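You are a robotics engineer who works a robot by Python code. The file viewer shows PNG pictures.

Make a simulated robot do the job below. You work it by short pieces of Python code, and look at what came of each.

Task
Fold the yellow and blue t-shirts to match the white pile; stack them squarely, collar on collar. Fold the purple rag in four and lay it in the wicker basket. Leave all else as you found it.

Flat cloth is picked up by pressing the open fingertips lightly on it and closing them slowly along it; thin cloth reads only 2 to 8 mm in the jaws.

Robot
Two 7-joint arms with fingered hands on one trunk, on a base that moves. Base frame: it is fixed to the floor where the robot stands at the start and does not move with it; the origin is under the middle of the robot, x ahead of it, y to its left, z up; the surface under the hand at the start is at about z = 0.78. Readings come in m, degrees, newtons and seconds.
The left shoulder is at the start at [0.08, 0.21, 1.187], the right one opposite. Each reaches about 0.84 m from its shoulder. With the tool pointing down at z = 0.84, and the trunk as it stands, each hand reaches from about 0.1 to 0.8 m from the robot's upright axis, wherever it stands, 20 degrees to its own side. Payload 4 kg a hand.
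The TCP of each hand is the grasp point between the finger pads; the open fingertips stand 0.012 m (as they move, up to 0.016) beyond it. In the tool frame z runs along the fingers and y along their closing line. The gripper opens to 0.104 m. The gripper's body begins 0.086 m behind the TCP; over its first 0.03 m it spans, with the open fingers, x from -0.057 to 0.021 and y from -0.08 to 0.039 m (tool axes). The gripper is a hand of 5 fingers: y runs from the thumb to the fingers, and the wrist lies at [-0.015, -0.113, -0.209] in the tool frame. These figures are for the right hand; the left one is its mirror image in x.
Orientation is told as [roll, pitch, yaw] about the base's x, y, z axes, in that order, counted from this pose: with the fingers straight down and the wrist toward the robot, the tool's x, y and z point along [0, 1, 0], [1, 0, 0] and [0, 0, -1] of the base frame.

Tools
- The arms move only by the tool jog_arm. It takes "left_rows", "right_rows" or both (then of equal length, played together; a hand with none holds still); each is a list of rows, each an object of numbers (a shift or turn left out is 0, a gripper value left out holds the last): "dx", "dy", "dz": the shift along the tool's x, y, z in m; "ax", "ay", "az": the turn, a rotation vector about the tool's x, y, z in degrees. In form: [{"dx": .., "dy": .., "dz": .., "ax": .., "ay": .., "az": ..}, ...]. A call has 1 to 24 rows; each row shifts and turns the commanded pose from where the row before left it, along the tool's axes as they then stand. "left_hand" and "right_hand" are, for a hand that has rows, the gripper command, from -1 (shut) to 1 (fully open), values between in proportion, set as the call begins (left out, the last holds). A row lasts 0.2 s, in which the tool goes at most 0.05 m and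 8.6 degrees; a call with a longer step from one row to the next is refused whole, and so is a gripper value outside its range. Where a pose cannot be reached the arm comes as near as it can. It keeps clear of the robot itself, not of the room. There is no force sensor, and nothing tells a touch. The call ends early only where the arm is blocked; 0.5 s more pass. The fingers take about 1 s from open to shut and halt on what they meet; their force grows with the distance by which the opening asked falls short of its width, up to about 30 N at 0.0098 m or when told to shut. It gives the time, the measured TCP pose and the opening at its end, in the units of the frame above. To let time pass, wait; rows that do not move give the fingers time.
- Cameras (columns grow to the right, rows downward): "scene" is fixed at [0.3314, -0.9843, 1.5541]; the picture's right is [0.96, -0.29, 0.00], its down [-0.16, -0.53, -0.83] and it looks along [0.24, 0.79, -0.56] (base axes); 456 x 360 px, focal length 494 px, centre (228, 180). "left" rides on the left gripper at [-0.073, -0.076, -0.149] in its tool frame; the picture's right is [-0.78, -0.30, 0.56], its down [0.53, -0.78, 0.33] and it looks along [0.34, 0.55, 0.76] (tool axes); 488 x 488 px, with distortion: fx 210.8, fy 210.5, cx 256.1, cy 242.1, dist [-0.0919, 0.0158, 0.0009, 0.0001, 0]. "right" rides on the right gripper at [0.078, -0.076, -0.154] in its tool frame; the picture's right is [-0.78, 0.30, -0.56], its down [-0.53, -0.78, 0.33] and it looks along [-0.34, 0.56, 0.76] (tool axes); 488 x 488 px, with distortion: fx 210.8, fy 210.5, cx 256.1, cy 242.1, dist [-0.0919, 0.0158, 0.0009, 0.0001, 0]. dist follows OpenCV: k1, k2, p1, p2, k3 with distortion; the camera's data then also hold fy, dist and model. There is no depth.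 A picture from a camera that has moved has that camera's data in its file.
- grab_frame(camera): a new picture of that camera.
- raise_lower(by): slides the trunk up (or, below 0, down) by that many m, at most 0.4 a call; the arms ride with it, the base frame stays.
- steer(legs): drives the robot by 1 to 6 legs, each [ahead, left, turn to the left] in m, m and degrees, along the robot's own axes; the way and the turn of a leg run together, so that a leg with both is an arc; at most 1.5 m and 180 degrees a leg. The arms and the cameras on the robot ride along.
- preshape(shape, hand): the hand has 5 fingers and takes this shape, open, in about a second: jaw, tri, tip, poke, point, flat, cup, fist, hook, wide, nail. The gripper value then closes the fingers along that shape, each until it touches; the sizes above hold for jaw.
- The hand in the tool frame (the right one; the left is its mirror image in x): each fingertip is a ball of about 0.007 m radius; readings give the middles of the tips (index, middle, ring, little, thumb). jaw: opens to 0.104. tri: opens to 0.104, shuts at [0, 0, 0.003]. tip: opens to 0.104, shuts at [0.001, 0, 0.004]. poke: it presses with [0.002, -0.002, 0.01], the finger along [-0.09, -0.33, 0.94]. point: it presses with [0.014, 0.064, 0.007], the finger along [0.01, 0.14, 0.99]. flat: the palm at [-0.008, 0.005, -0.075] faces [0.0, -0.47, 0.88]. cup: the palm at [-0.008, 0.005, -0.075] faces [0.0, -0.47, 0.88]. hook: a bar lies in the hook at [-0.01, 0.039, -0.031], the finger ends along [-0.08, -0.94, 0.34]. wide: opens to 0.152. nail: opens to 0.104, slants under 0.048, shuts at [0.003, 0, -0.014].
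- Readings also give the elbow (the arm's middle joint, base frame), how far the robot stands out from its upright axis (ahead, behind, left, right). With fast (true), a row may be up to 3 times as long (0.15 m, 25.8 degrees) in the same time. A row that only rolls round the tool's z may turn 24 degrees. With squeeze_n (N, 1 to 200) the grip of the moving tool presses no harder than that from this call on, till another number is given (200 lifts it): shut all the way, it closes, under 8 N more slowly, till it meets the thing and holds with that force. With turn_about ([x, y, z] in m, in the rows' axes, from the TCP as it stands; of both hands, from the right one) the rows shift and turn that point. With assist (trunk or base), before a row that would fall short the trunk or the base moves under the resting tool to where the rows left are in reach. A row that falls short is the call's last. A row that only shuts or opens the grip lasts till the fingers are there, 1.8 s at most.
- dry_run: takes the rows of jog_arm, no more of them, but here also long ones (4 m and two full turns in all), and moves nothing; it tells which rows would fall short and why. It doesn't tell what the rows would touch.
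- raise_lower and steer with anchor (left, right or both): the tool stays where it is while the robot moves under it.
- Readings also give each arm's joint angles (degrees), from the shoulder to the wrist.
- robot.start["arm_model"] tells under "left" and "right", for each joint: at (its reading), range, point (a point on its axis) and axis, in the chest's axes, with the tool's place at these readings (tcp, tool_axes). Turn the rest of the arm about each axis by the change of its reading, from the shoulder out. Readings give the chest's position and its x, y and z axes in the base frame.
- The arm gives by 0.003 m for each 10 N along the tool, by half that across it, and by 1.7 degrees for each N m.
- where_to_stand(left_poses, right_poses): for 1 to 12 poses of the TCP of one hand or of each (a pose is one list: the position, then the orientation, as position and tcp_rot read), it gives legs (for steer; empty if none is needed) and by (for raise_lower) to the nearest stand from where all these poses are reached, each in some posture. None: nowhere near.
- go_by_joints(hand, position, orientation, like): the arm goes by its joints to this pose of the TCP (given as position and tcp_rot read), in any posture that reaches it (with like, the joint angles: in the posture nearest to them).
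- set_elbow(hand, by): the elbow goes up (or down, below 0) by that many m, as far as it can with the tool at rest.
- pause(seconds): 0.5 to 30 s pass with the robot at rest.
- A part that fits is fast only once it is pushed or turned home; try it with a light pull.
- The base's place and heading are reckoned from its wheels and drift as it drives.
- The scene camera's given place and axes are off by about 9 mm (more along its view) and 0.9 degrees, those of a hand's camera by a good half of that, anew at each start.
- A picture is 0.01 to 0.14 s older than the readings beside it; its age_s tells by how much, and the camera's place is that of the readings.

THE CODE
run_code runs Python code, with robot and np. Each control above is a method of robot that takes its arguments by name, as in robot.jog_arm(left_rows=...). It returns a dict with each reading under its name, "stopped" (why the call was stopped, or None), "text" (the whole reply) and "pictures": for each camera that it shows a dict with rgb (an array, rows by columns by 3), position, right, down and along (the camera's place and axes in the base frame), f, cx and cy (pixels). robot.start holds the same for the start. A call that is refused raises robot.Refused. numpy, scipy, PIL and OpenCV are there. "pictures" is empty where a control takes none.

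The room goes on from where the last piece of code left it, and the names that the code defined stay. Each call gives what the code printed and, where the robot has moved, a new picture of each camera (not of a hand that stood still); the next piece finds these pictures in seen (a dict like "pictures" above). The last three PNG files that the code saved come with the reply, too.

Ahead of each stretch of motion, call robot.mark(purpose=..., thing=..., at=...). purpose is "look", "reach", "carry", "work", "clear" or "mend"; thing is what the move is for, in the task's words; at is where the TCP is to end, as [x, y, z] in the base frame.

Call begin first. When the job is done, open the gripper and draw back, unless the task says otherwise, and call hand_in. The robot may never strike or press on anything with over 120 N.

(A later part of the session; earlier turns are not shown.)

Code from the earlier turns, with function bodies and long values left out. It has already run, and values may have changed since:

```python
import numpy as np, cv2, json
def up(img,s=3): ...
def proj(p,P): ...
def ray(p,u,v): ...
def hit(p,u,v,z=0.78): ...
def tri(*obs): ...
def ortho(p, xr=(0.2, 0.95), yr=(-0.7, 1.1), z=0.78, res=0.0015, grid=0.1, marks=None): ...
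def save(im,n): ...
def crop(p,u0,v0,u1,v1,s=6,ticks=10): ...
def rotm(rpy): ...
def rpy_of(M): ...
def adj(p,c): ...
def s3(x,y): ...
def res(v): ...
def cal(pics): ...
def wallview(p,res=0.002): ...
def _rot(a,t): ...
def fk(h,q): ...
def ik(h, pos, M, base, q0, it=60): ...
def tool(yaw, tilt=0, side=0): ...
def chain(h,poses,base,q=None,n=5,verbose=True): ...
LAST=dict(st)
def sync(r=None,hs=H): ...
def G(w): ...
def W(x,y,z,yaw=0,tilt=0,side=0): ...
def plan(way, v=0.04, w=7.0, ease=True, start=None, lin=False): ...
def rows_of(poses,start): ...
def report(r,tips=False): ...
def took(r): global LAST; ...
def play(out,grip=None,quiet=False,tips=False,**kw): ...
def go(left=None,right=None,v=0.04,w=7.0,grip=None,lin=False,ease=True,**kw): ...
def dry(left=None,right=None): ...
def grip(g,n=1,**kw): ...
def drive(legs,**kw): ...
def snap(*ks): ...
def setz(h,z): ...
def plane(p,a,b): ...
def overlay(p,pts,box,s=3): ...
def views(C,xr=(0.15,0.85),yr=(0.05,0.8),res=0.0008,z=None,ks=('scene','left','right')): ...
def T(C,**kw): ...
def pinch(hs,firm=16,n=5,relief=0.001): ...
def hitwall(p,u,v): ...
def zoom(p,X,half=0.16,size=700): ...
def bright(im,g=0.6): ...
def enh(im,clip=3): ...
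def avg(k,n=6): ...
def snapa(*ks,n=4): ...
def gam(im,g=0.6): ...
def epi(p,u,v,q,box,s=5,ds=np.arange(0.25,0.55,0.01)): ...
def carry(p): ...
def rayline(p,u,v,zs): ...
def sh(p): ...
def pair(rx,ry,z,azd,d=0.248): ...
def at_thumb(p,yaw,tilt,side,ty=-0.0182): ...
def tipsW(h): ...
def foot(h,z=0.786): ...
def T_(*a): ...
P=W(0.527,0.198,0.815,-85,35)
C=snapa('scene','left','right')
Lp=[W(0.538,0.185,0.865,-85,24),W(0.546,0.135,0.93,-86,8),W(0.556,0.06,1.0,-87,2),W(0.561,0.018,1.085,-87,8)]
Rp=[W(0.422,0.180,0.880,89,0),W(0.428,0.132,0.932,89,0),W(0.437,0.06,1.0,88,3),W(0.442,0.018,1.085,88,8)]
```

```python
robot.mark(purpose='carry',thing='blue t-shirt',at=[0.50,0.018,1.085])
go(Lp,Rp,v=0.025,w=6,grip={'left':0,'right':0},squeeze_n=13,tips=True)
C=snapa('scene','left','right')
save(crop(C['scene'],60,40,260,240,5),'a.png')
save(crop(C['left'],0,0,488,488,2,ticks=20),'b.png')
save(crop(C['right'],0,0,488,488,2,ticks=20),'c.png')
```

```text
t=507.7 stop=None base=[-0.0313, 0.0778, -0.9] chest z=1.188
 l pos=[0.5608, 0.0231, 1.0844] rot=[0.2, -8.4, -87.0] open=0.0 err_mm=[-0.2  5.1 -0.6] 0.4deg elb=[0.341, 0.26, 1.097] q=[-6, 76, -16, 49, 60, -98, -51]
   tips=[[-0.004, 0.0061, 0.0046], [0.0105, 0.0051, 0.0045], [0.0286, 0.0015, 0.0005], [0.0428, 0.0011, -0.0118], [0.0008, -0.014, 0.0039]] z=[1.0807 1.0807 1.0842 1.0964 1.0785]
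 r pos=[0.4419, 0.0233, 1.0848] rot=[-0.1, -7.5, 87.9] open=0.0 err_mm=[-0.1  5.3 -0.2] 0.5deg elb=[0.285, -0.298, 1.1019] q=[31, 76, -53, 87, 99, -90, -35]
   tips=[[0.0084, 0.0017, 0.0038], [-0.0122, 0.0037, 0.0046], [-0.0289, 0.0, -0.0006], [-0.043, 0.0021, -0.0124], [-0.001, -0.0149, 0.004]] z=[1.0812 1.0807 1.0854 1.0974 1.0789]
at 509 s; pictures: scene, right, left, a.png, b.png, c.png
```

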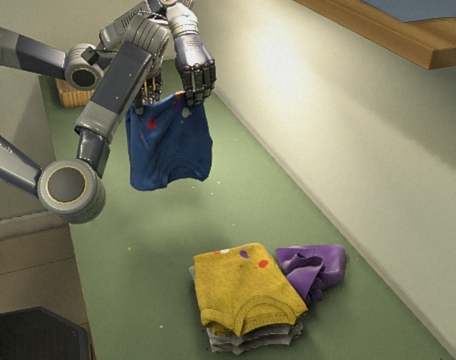

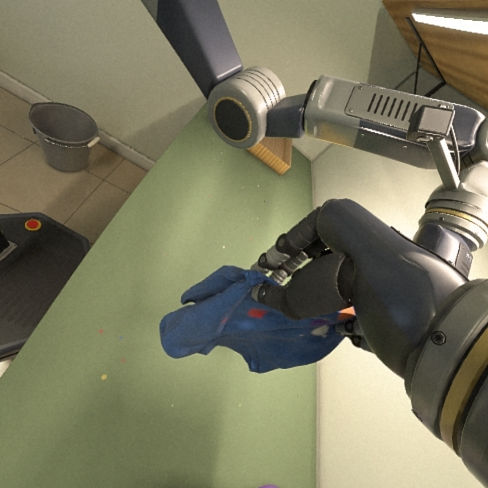

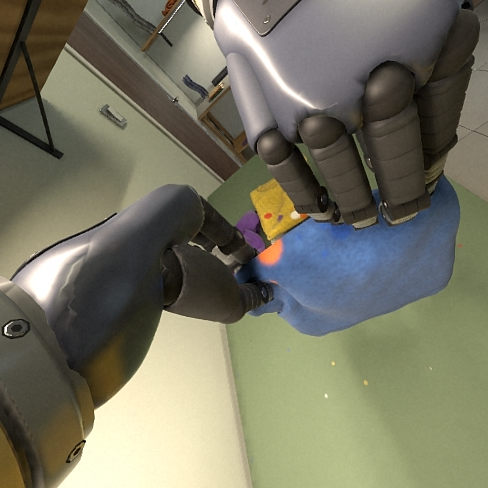

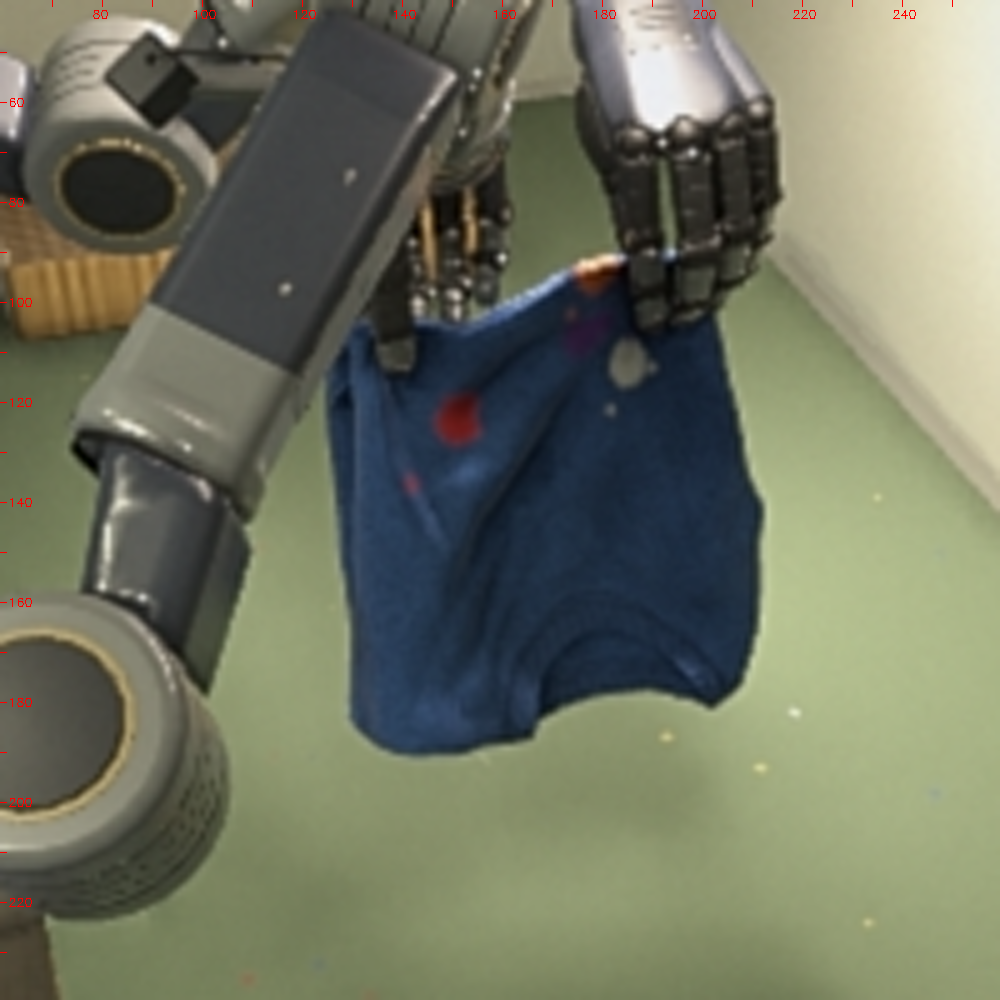

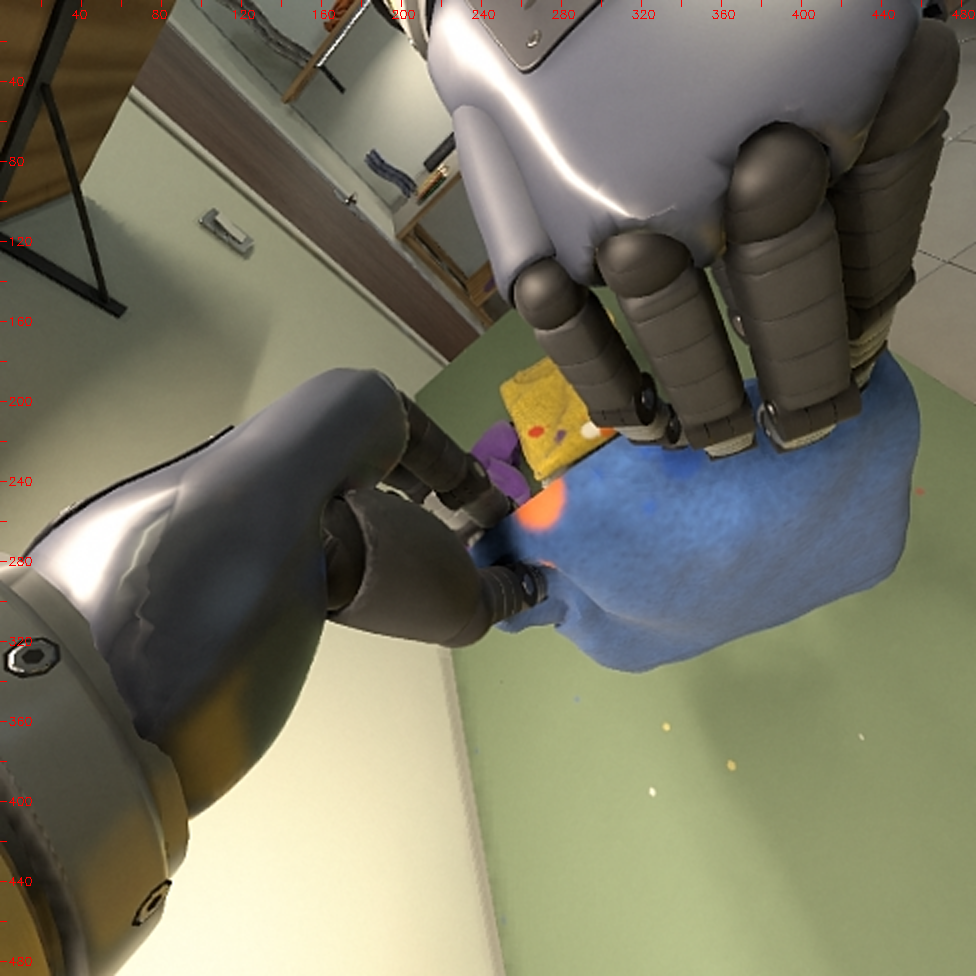

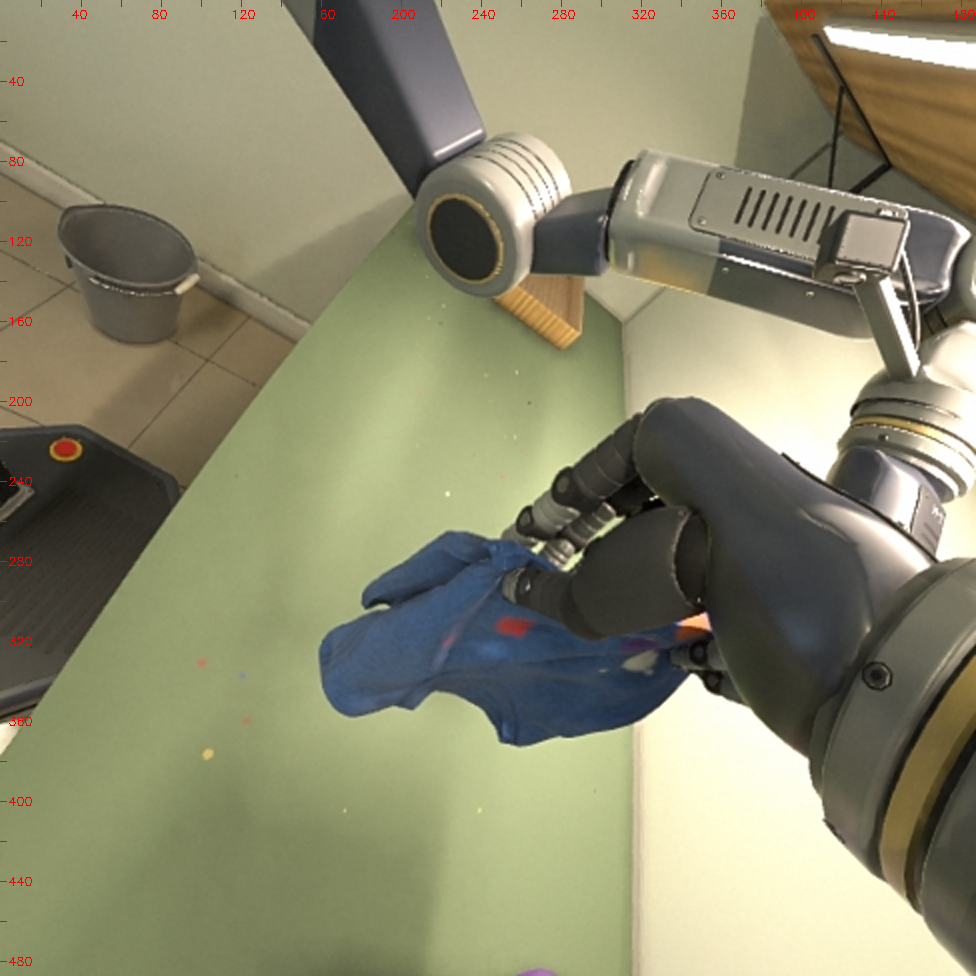

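```python
save(crop(C['right'],150,250,370,390,5,ticks=10),'c.png')
save(crop(C['scene'],180,230,320,360,7),'a.png')
print('far collar tip',T(C,s=(202,181),r=(255,371)))
print('near collar tip',T(C,s=(166,187),r=(207,354)))
print('near shoulder',T(C,s=(131,185),r=(162,320)))
print('near bottom',T(C,s=(143,190),r=(172,357)))
print('red',T(C,s=(151,123),r=(256,313)))
print('white',T(C,s=(185,112),r=(320,330)))
save(ortho(C['scene'],xr=(0.40,0.86),yr=(-0.55,-0.12),z=0.845,res=0.0005,grid=0.05),'b.png')
```

```text
far collar tip (array([ 0.5737, -0.0255,  0.8985]), [0.0077, 0.0077])
near collar tip (array([ 0.4864, -0.0232,  0.8928]), [0.0062, 0.0062])
near shoulder (array([ 0.4053, -0.0017,  0.8962]), [0.0034, 0.0034])
near bottom (array([ 0.4317, -0.0439,  0.908 ]), [0.0075, 0.0075])
red (array([0.4621, 0.0018, 1.0506]), [0.002, 0.002])
white (array([0.5408, 0.0089, 1.0652]), [0.0024, 0.0024])
at 509 s; pictures: c.png, a.png, b.png
```

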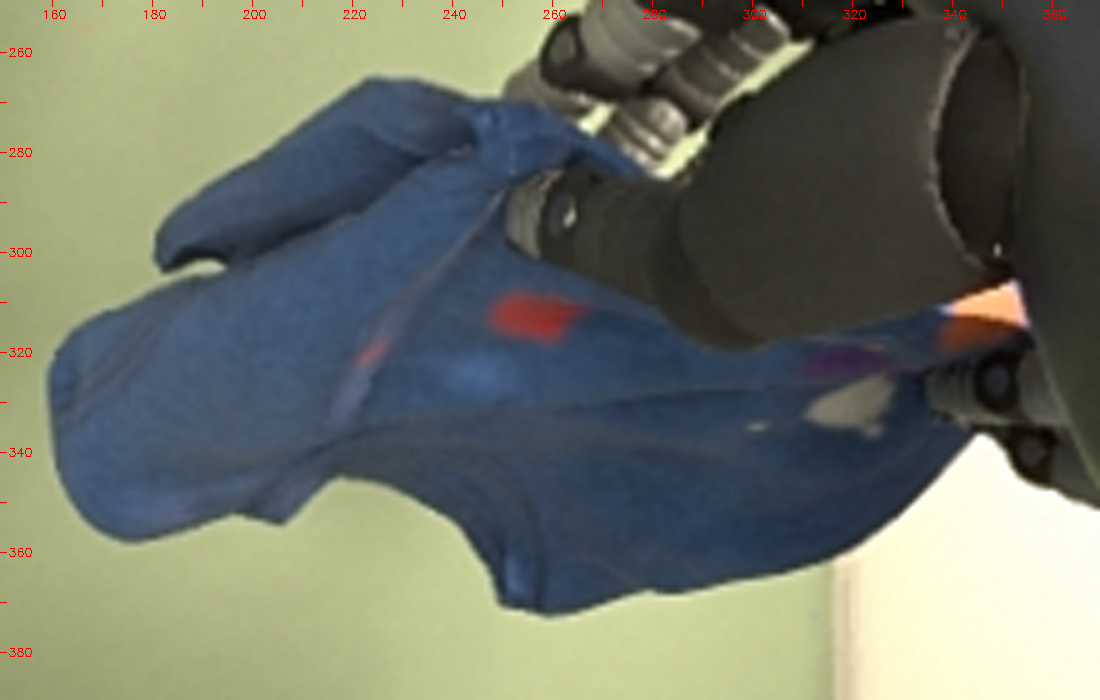

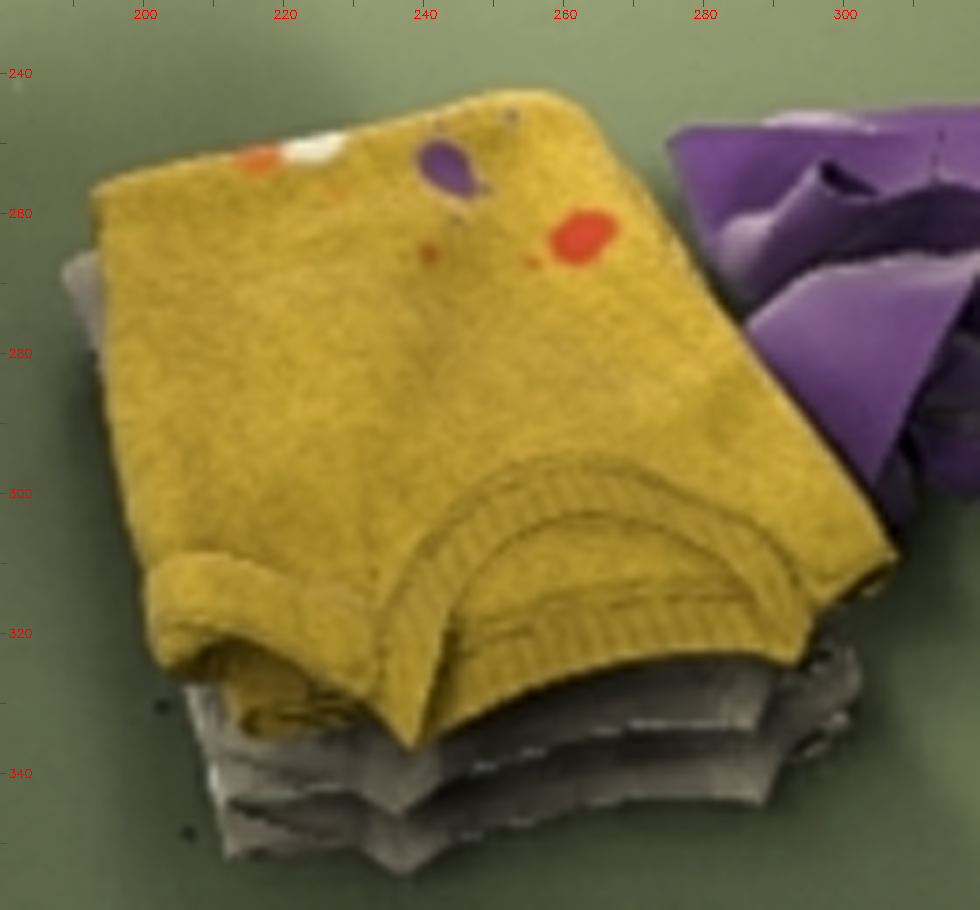

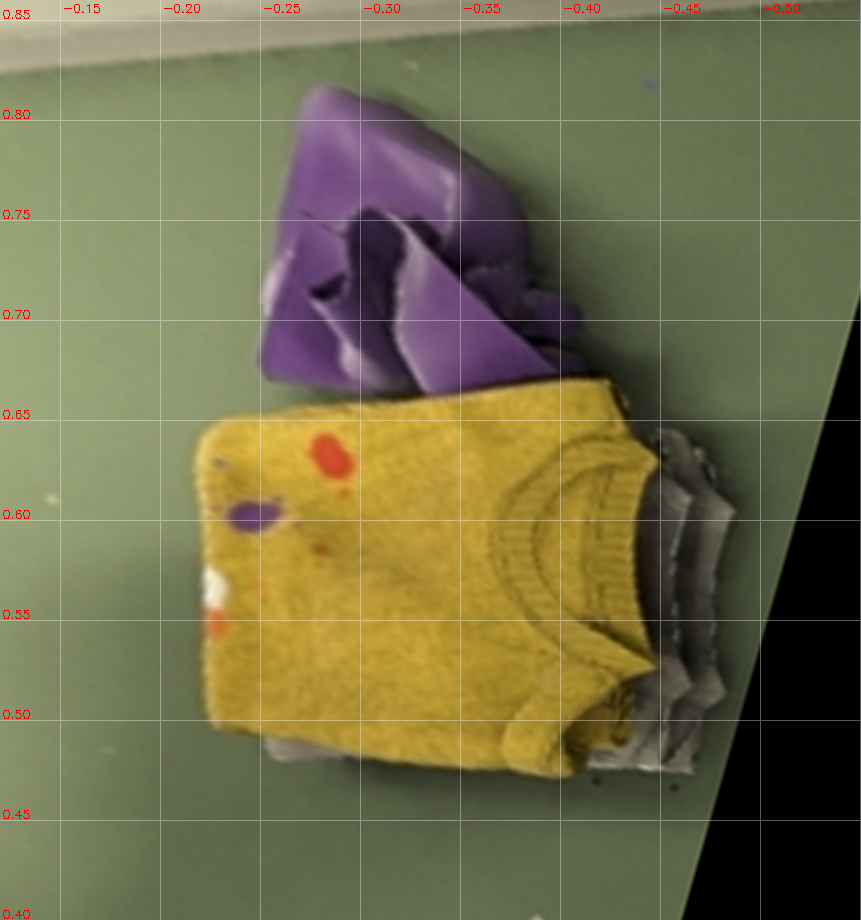

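```python
robot.mark(purpose='carry',thing='blue t-shirt',at=[0.562,-0.44,1.085])
drive([[0.0635,-0.4618,0.9]])
C=snapa('scene','left','right')
save(crop(C['scene'],130,100,370,360,4),'a.png')
save(crop(C['left'],0,0,488,488,2,ticks=20),'b.png')
save(crop(C['right'],0,0,488,488,2,ticks=20),'c.png')
```

```text
t=511.8 stop=None base=[0.042, -0.3821, 0.4] chest z=1.188
 l pos=[0.628, -0.4237, 1.0842] rot=[0.1, -8.2, -85.8] open=0.0 err_mm=[0. 0. 0.] 0.0deg elb=[0.403, -0.192, 1.0981] q=[-6, 76, -16, 49, 60, -98, -51]
 r pos=[0.5091, -0.4263, 1.0847] rot=[-0.1, -7.6, 89.1] open=0.0 err_mm=[0. 0. 0.] 0.0deg elb=[0.36, -0.75, 1.102] q=[31, 76, -53, 87, 99, -90, -35]
at 513 s; pictures: scene, right, left, a.png, b.png, c.png
```

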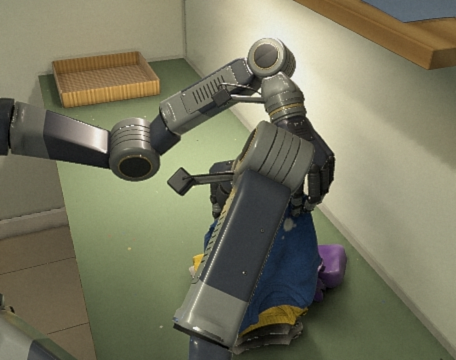

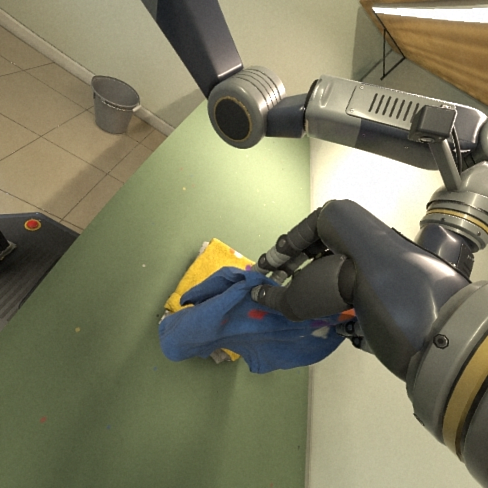

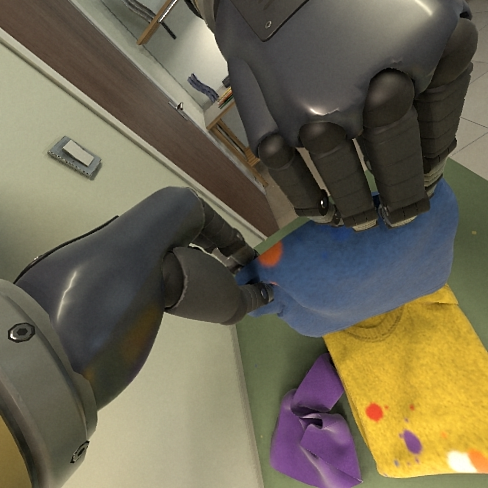

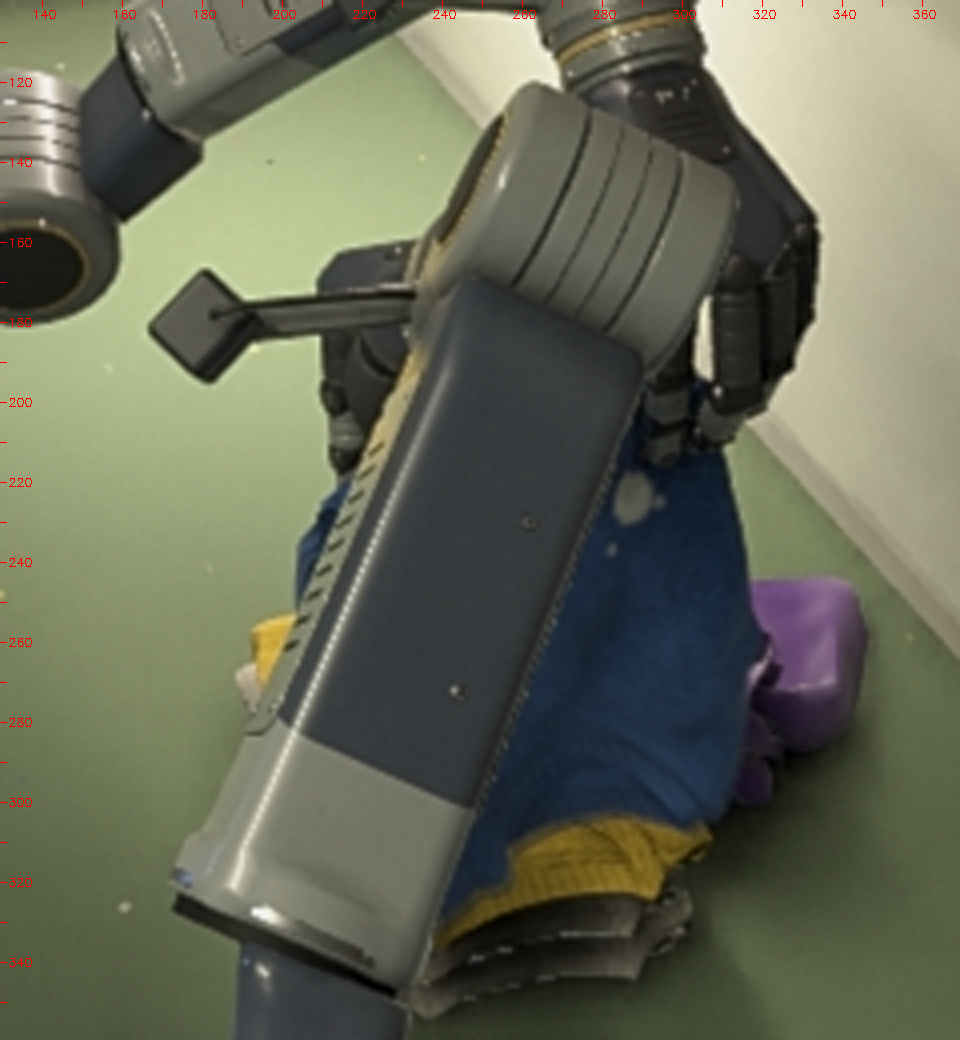

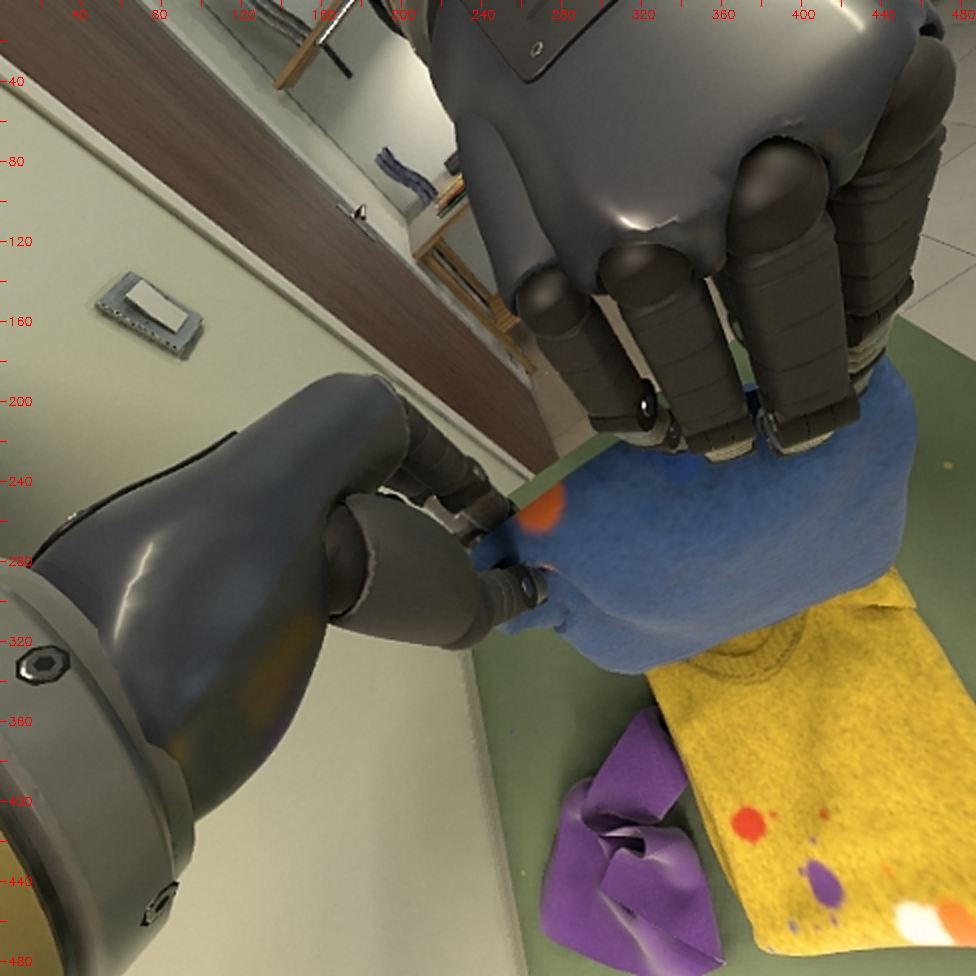

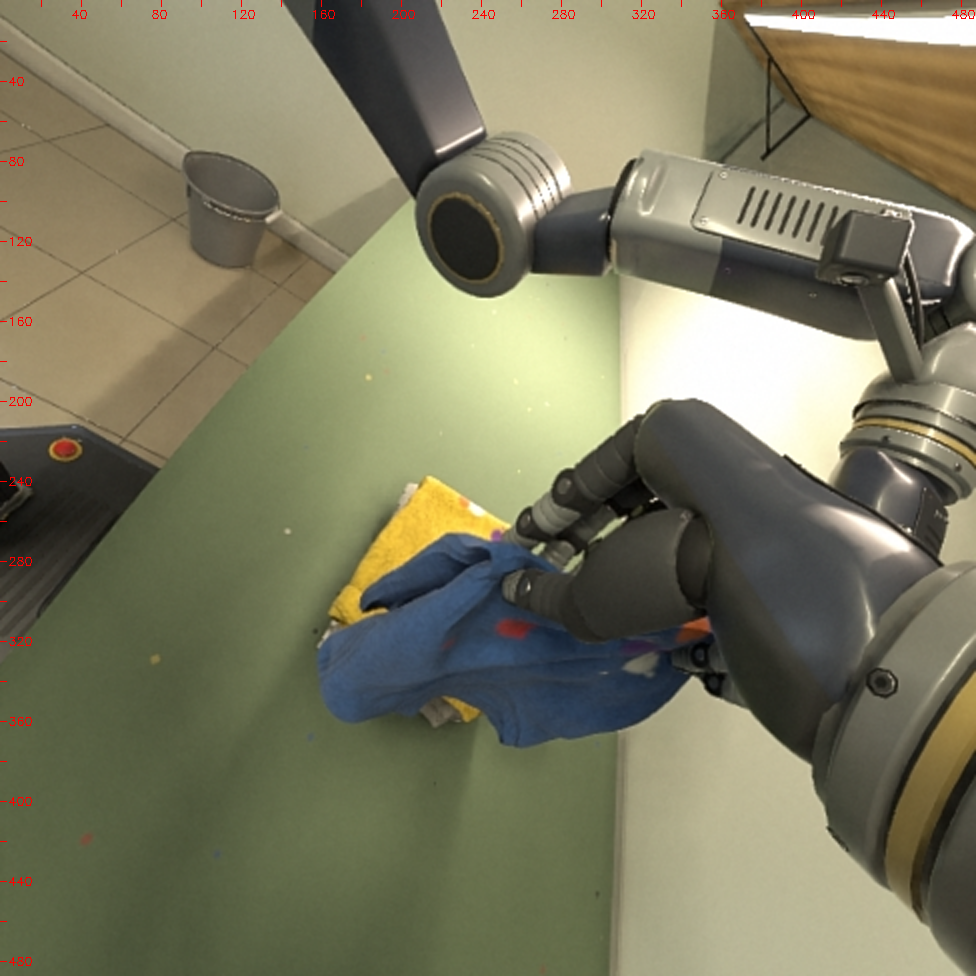

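```python
C_lay0=C
print('y red',T(C,s=(262.5,263.5),l=(374.5,411.5)))
print('y purple',T(C,s=(242.5,253.5),l=(412.5,442)))
print('y white',T(C,s=(224,251),l=(458,460),r=(238.5,254.5)))
print('y orange',T(C,s=(216,252),l=(477,460),r=(232,251)))
print('y near fold corner',T(C,s=(193,256.5),r=(214,239)))
print('y far collar tip',T(C,s=(293,324),r=(234,361)))
print('blue far collar tip',T(C,s=(303,305),r=(253,372)))
print('blue white',T(C,s=(288,224),r=(320,331)))
save(ortho(C['left'],xr=(0.44,0.86),yr=(-0.50,-0.15),z=0.843,res=0.0005,grid=0.05),'a.png')
save(crop(C['left'],260,340,380,488,7),'b.png')
```

```text
y red (array([ 0.6257, -0.3   ,  0.8595]), [0.0009, 0.0009])
y purple (array([ 0.5952, -0.2652,  0.8635]), [0.0018, 0.0018])
y white (array([ 0.5626, -0.2507,  0.8663]), [0.0047, 0.0019, 0.0059])
y orange (array([ 0.5463, -0.2498,  0.8653]), [0.0053, 0.0016, 0.006])
y near fold corner (array([ 0.4934, -0.2675,  0.8845]), [0.0051, 0.0051])
y far collar tip (array([ 0.6265, -0.458 ,  0.8593]), [0.0022, 0.0022])
blue far collar tip (array([ 0.63  , -0.4745,  0.9229]), [0.0003, 0.0003])
blue white (array([ 0.6029, -0.4397,  1.0739]), [0.0014, 0.0014])
at 513 s; pictures: a.png, b.png
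```

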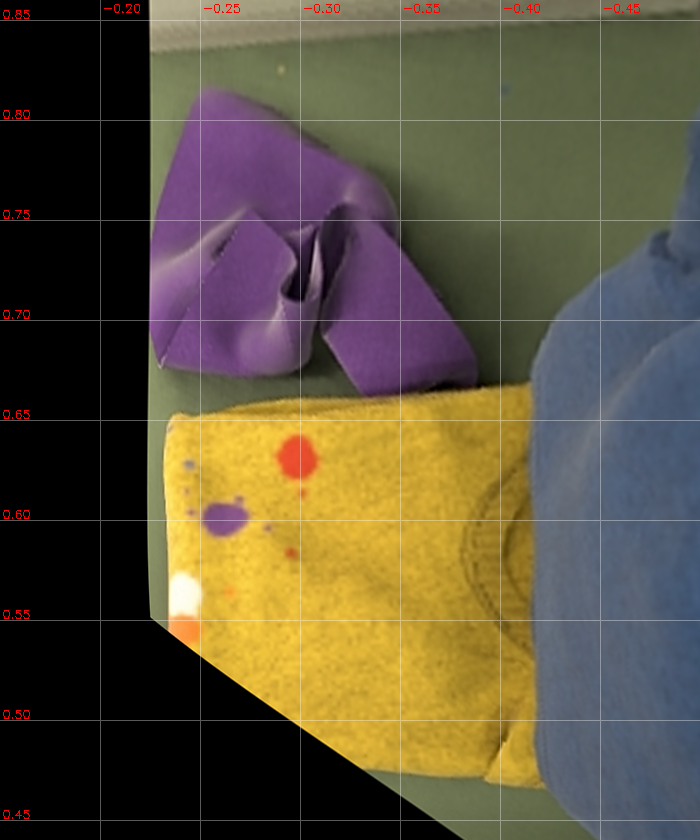

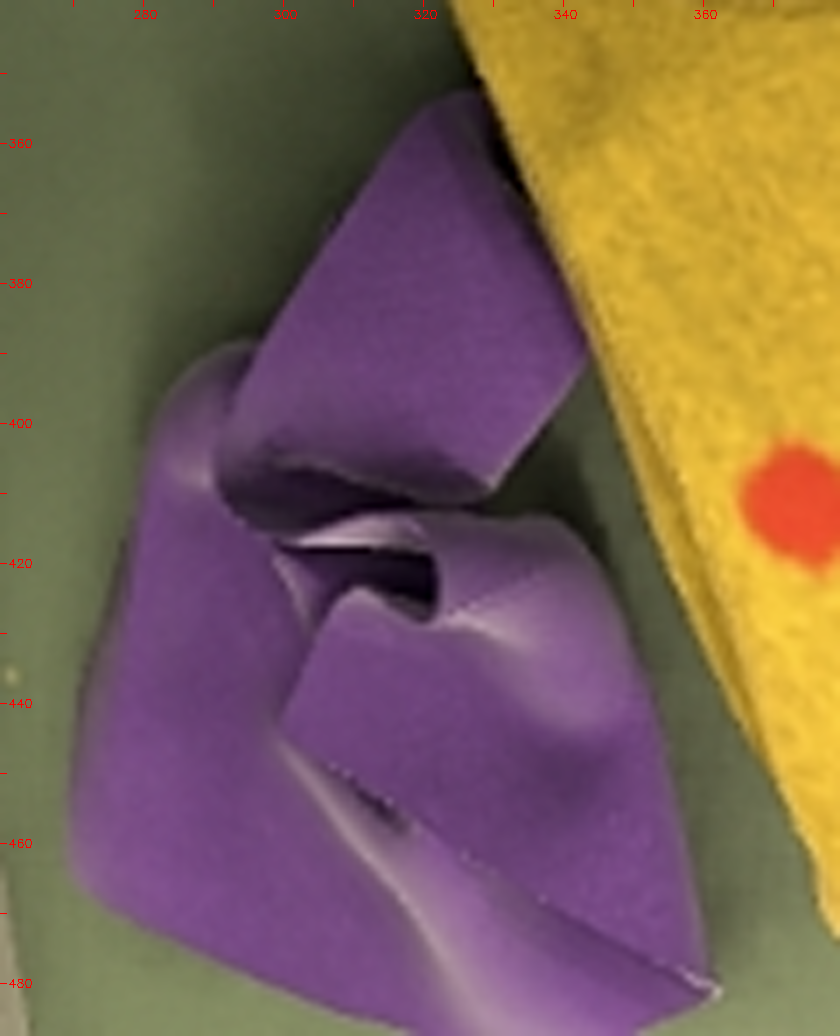

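```python
print('l+r white',T(C,l=(458,460),r=(238.5,254.5)))
print('l+r orange',T(C,l=(477,460),r=(232,251)))
for nm,s,h,uv in [('yellow speck',(161,326),'right',(77.3,329.3)),('far speck',(357,258.5),'left',(261,436)),('speck',(161,326),'left',(474,232))]:
    print(nm,np.round(hit(C['scene'],*s,z=0.781),4),np.round(hit(C[h],*uv,z=0.781),4))
a=ortho(C['scene'],xr=(0.3,0.88),yr=(-0.6,0.2),z=0.781,res=0.001,grid=0.1)
b=ortho(C['right'],xr=(0.3,0.88),yr=(-0.6,0.2),z=0.781,res=0.001,grid=0.1)
save(np.vstack([a,b]),'a.png')
```

```text
l+r white (array([ 0.565 , -0.2511,  0.8665]), [0.0036, 0.0036])
l+r orange (array([ 0.5491, -0.2496,  0.8628]), [0.0034, 0.0034])
yellow speck [ 0.4061 -0.3344  0.781 ] [ 0.3786 -0.4913  0.781 ]
far speck [ 0.8722 -0.2663  0.781 ] [ 0.872  -0.2832  0.781 ]
speck [ 0.4061 -0.3344  0.781 ] [ 0.3682 -0.4947  0.781 ]
at 513 s; pictures: a.png
```

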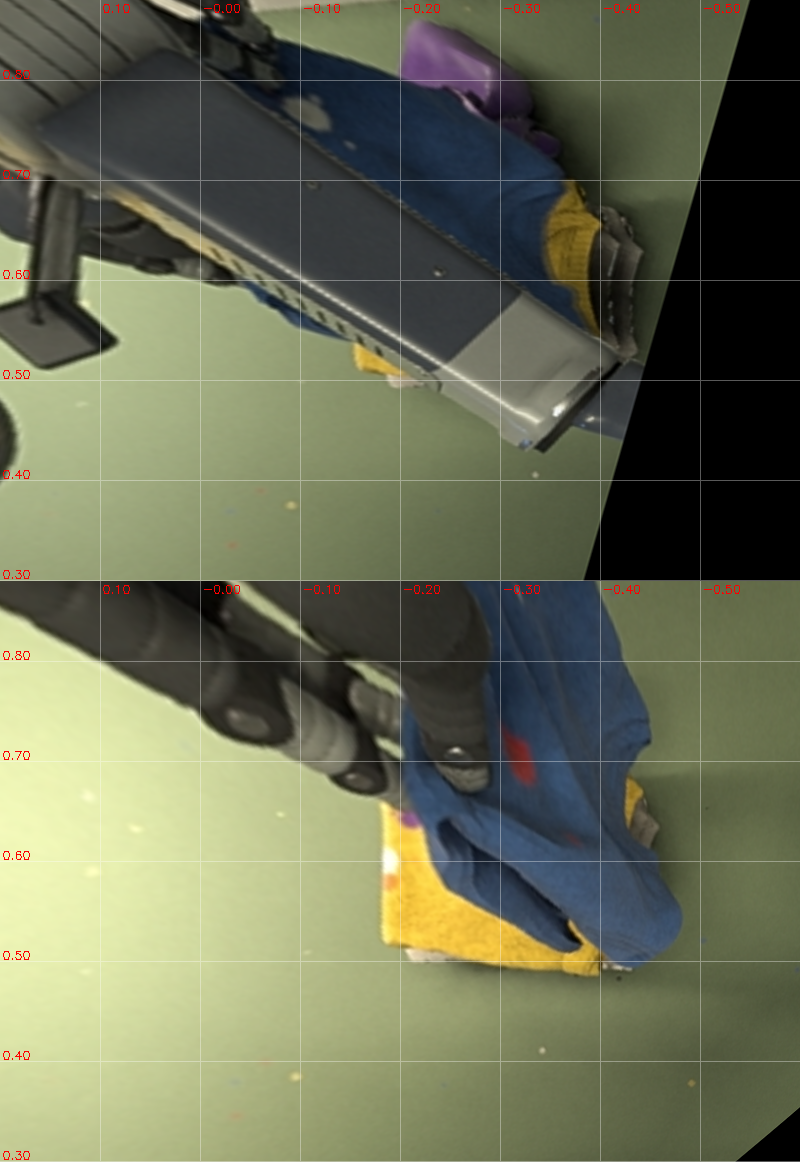

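```python
ys=[-0.418,-0.378,-0.326,-0.286,-0.272]; zs=[1.043,1.008,0.963,0.921,0.900]
tl=[8,9,11,14,16]; tr=[5,1,-5,-10,-13]
Lp=[W(0.629,y,z,-86.5,t) for y,z,t in zip(ys,zs,tl)]
Rp=[W(0.510,y,z,87,t) for y,z,t in zip(ys,zs,tr)]
dry(Lp,Rp)
robot.mark(purpose='carry',thing='blue t-shirt',at=[0.57,-0.272,0.90])
go(Lp,Rp,v=0.018,w=5,tips=True)
C=snapa('scene','left','right')
save(crop(C['scene'],160,180,360,360,5),'a.png')
save(crop(C['left'],0,0,488,488,2,ticks=20),'b.png')
save(crop(C['right'],0,0,488,488,2,ticks=20),'c.png')
```

```text
every row is in reach
left fingertips at the last pose, as now bent (base frame): [[0.625, -0.279, 0.897], [0.64, -0.277, 0.898], [0.657, -0.271, 0.899], [0.672, -0.267, 0.912], [0.629, -0.259, 0.892]]
right fingertips at the last pose, as now bent (base frame): [[0.501, -0.27, 0.896], [0.522, -0.27, 0.895], [0.538, -0.273, 0.9], [0.553, -0.269, 0.911], [0.509, -0.287, 0.9]]
t=517.3 stop=None base=[0.042, -0.3821, 0.4] chest z=1.1886
 l pos=[0.6287, -0.2714, 0.8997] rot=[0.0, -15.9, -86.6] open=0.0 err_mm=[-0.3  0.6 -0.3] 0.1deg elb=[0.34, -0.118, 0.994] q=[12, 53, -12, 49, 63, -96, -81]
   tips=[[-0.004, 0.0061, 0.0046], [0.0105, 0.0051, 0.0045], [0.0286, 0.0015, 0.0005], [0.0428, 0.0011, -0.0118], [0.0012, -0.0126, 0.0037]] z=[0.8969 0.8968 0.8996 0.9113 0.8927]
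 r pos=[0.5103, -0.2716, 0.9] rot=[-0.2, 13.0, 87.1] open=0.0 err_mm=[0.3 0.4 0. ] 0.2deg elb=[0.401, -0.609, 1.084] q=[0, 71, -73, 68, 75, -75, -24]
   tips=[[0.0084, 0.0017, 0.0038], [-0.0122, 0.0037, 0.0046], [-0.0289, 0.0, -0.0006], [-0.043, 0.0021, -0.0124], [-0.001, -0.0149, 0.004]] z=[0.8959 0.8947 0.9007 0.9118 0.8995]
at 517 s; pictures: scene, right, left, a.png, b.png, c.png
```

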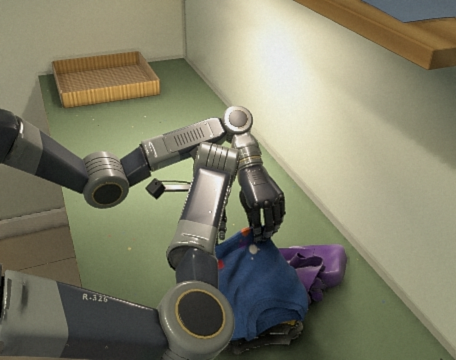

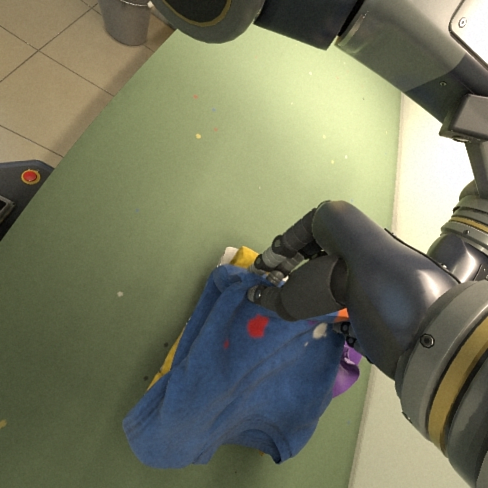

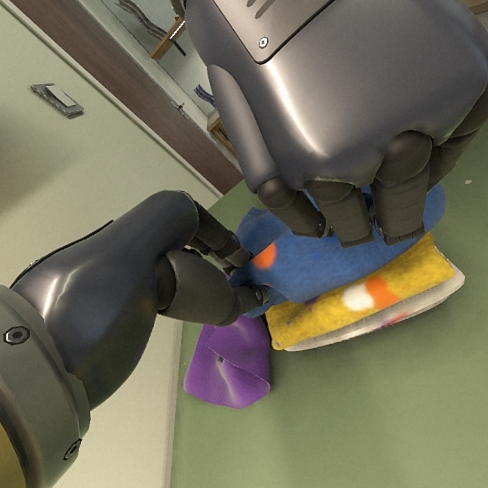

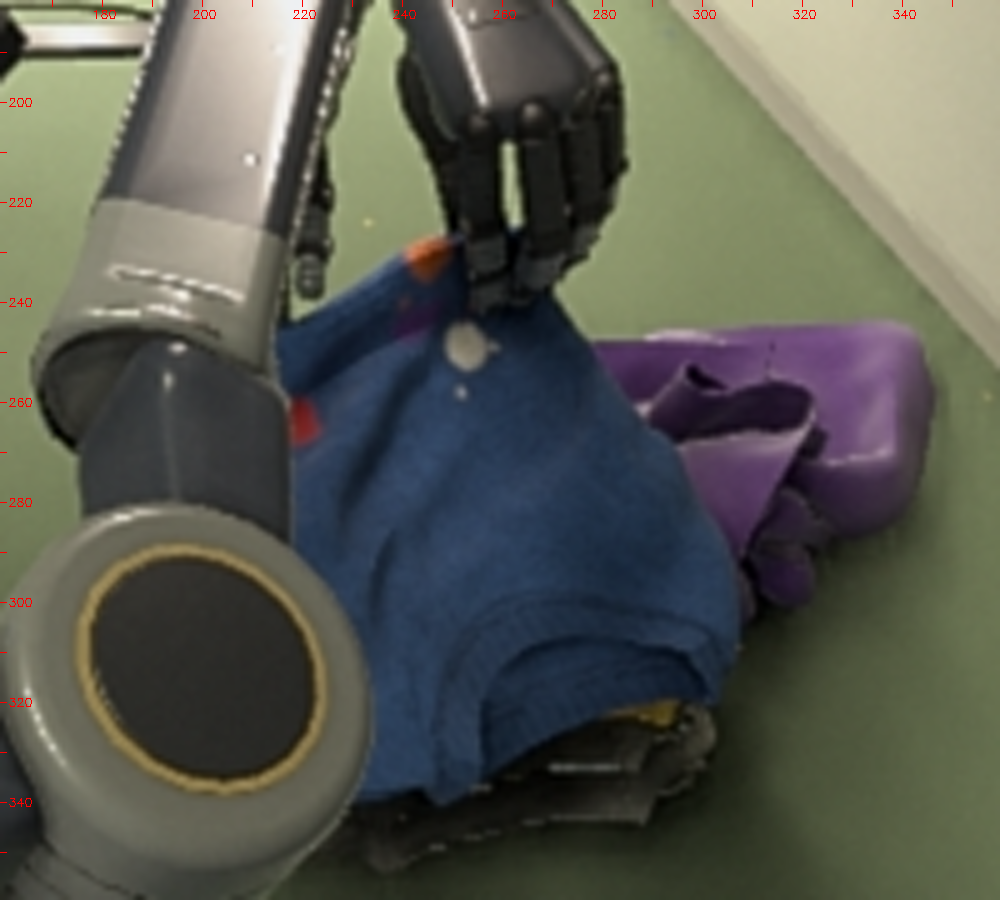

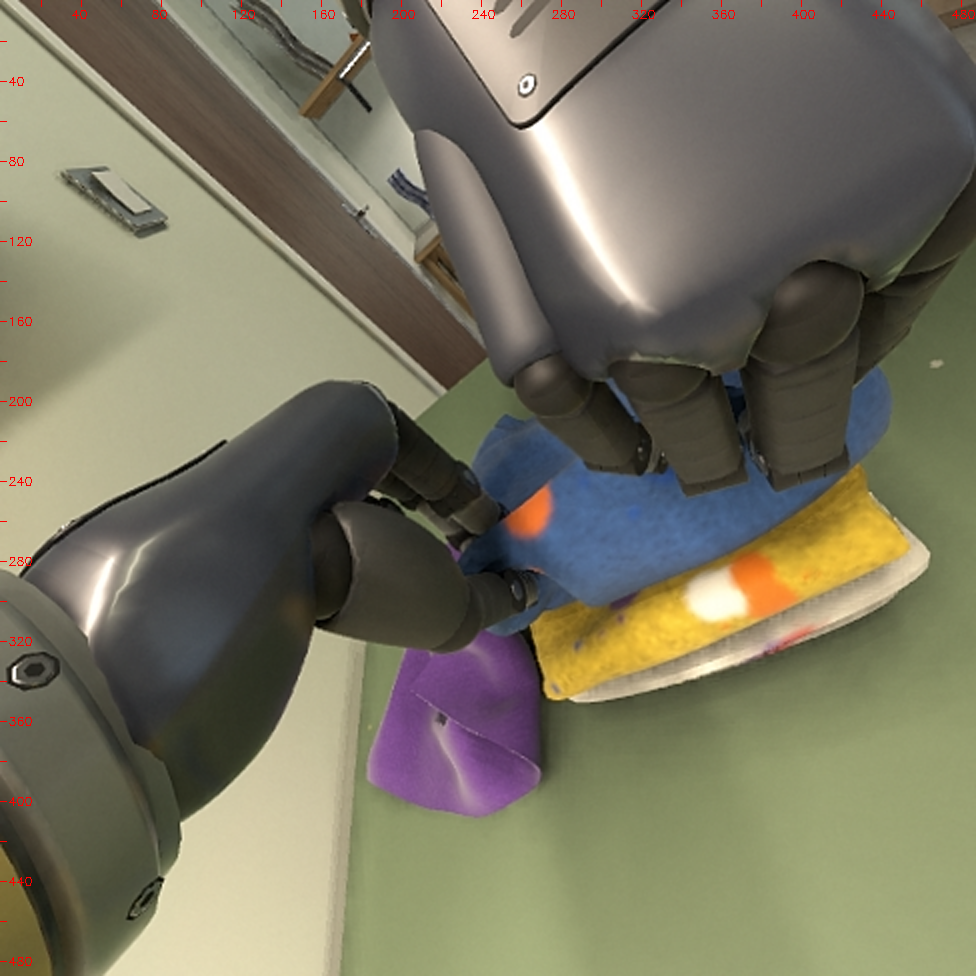

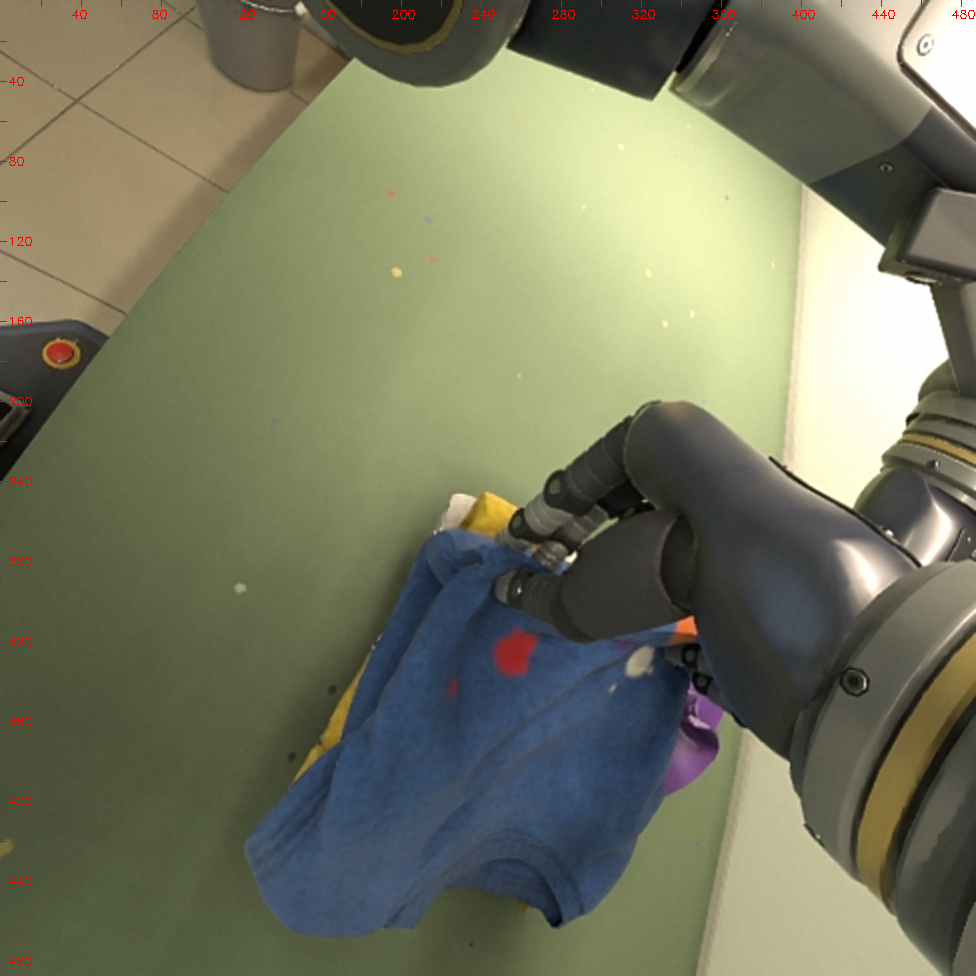

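```python
def shifted(p,d):
    q=dict(p); q['position']=np.array(p['position'])+np.array(d); return q
DR=np.array([0.004,-0.010,0])
Cs=dict(C); Cs['scene']=shifted(C['scene'],DR)
print('far tip',T(Cs,s=(301,320),r=(278,463)))
print('near tip',T(Cs,s=(248,341),r=(206,463)))
print('white',T(Cs,s=(253,249),r=(319,330)))
print('small white',T(Cs,s=(252,258),r=(305,343)))
for uv in [(122,424),(150,467),(178,468),(210,272),(330,400)]:
    print(uv,np.round(hit(C['right'],*uv,z=0.885),3))
save(ortho(C['right'],xr=(0.40,0.76),yr=(-0.55,-0.15),z=0.882,res=0.0005,grid=0.05),'a.png')
save(ortho(Cs['scene'],xr=(0.40,0.76),yr=(-0.55,-0.15),z=0.882,res=0.0005,grid=0.05),'b.png')
```

```text
far tip (array([ 0.6546, -0.4518,  0.8444]), [0.0025, 0.0025])
near tip (array([ 0.5557, -0.4618,  0.8387]), [0.01, 0.01])
white (array([ 0.6139, -0.2906,  0.8856]), [0.0002, 0.0002])
small white (array([ 0.6054, -0.3095,  0.8797]), [0.0001, 0.0001])
(122, 424) [ 0.461 -0.415  0.885]
(150, 467) [ 0.494 -0.44   0.885]
(178, 468) [ 0.516 -0.438  0.885]
(210, 272) [ 0.471 -0.287  0.885]
(330, 400) [ 0.664 -0.358  0.885]
at 517 s; pictures: a.png, b.png
```

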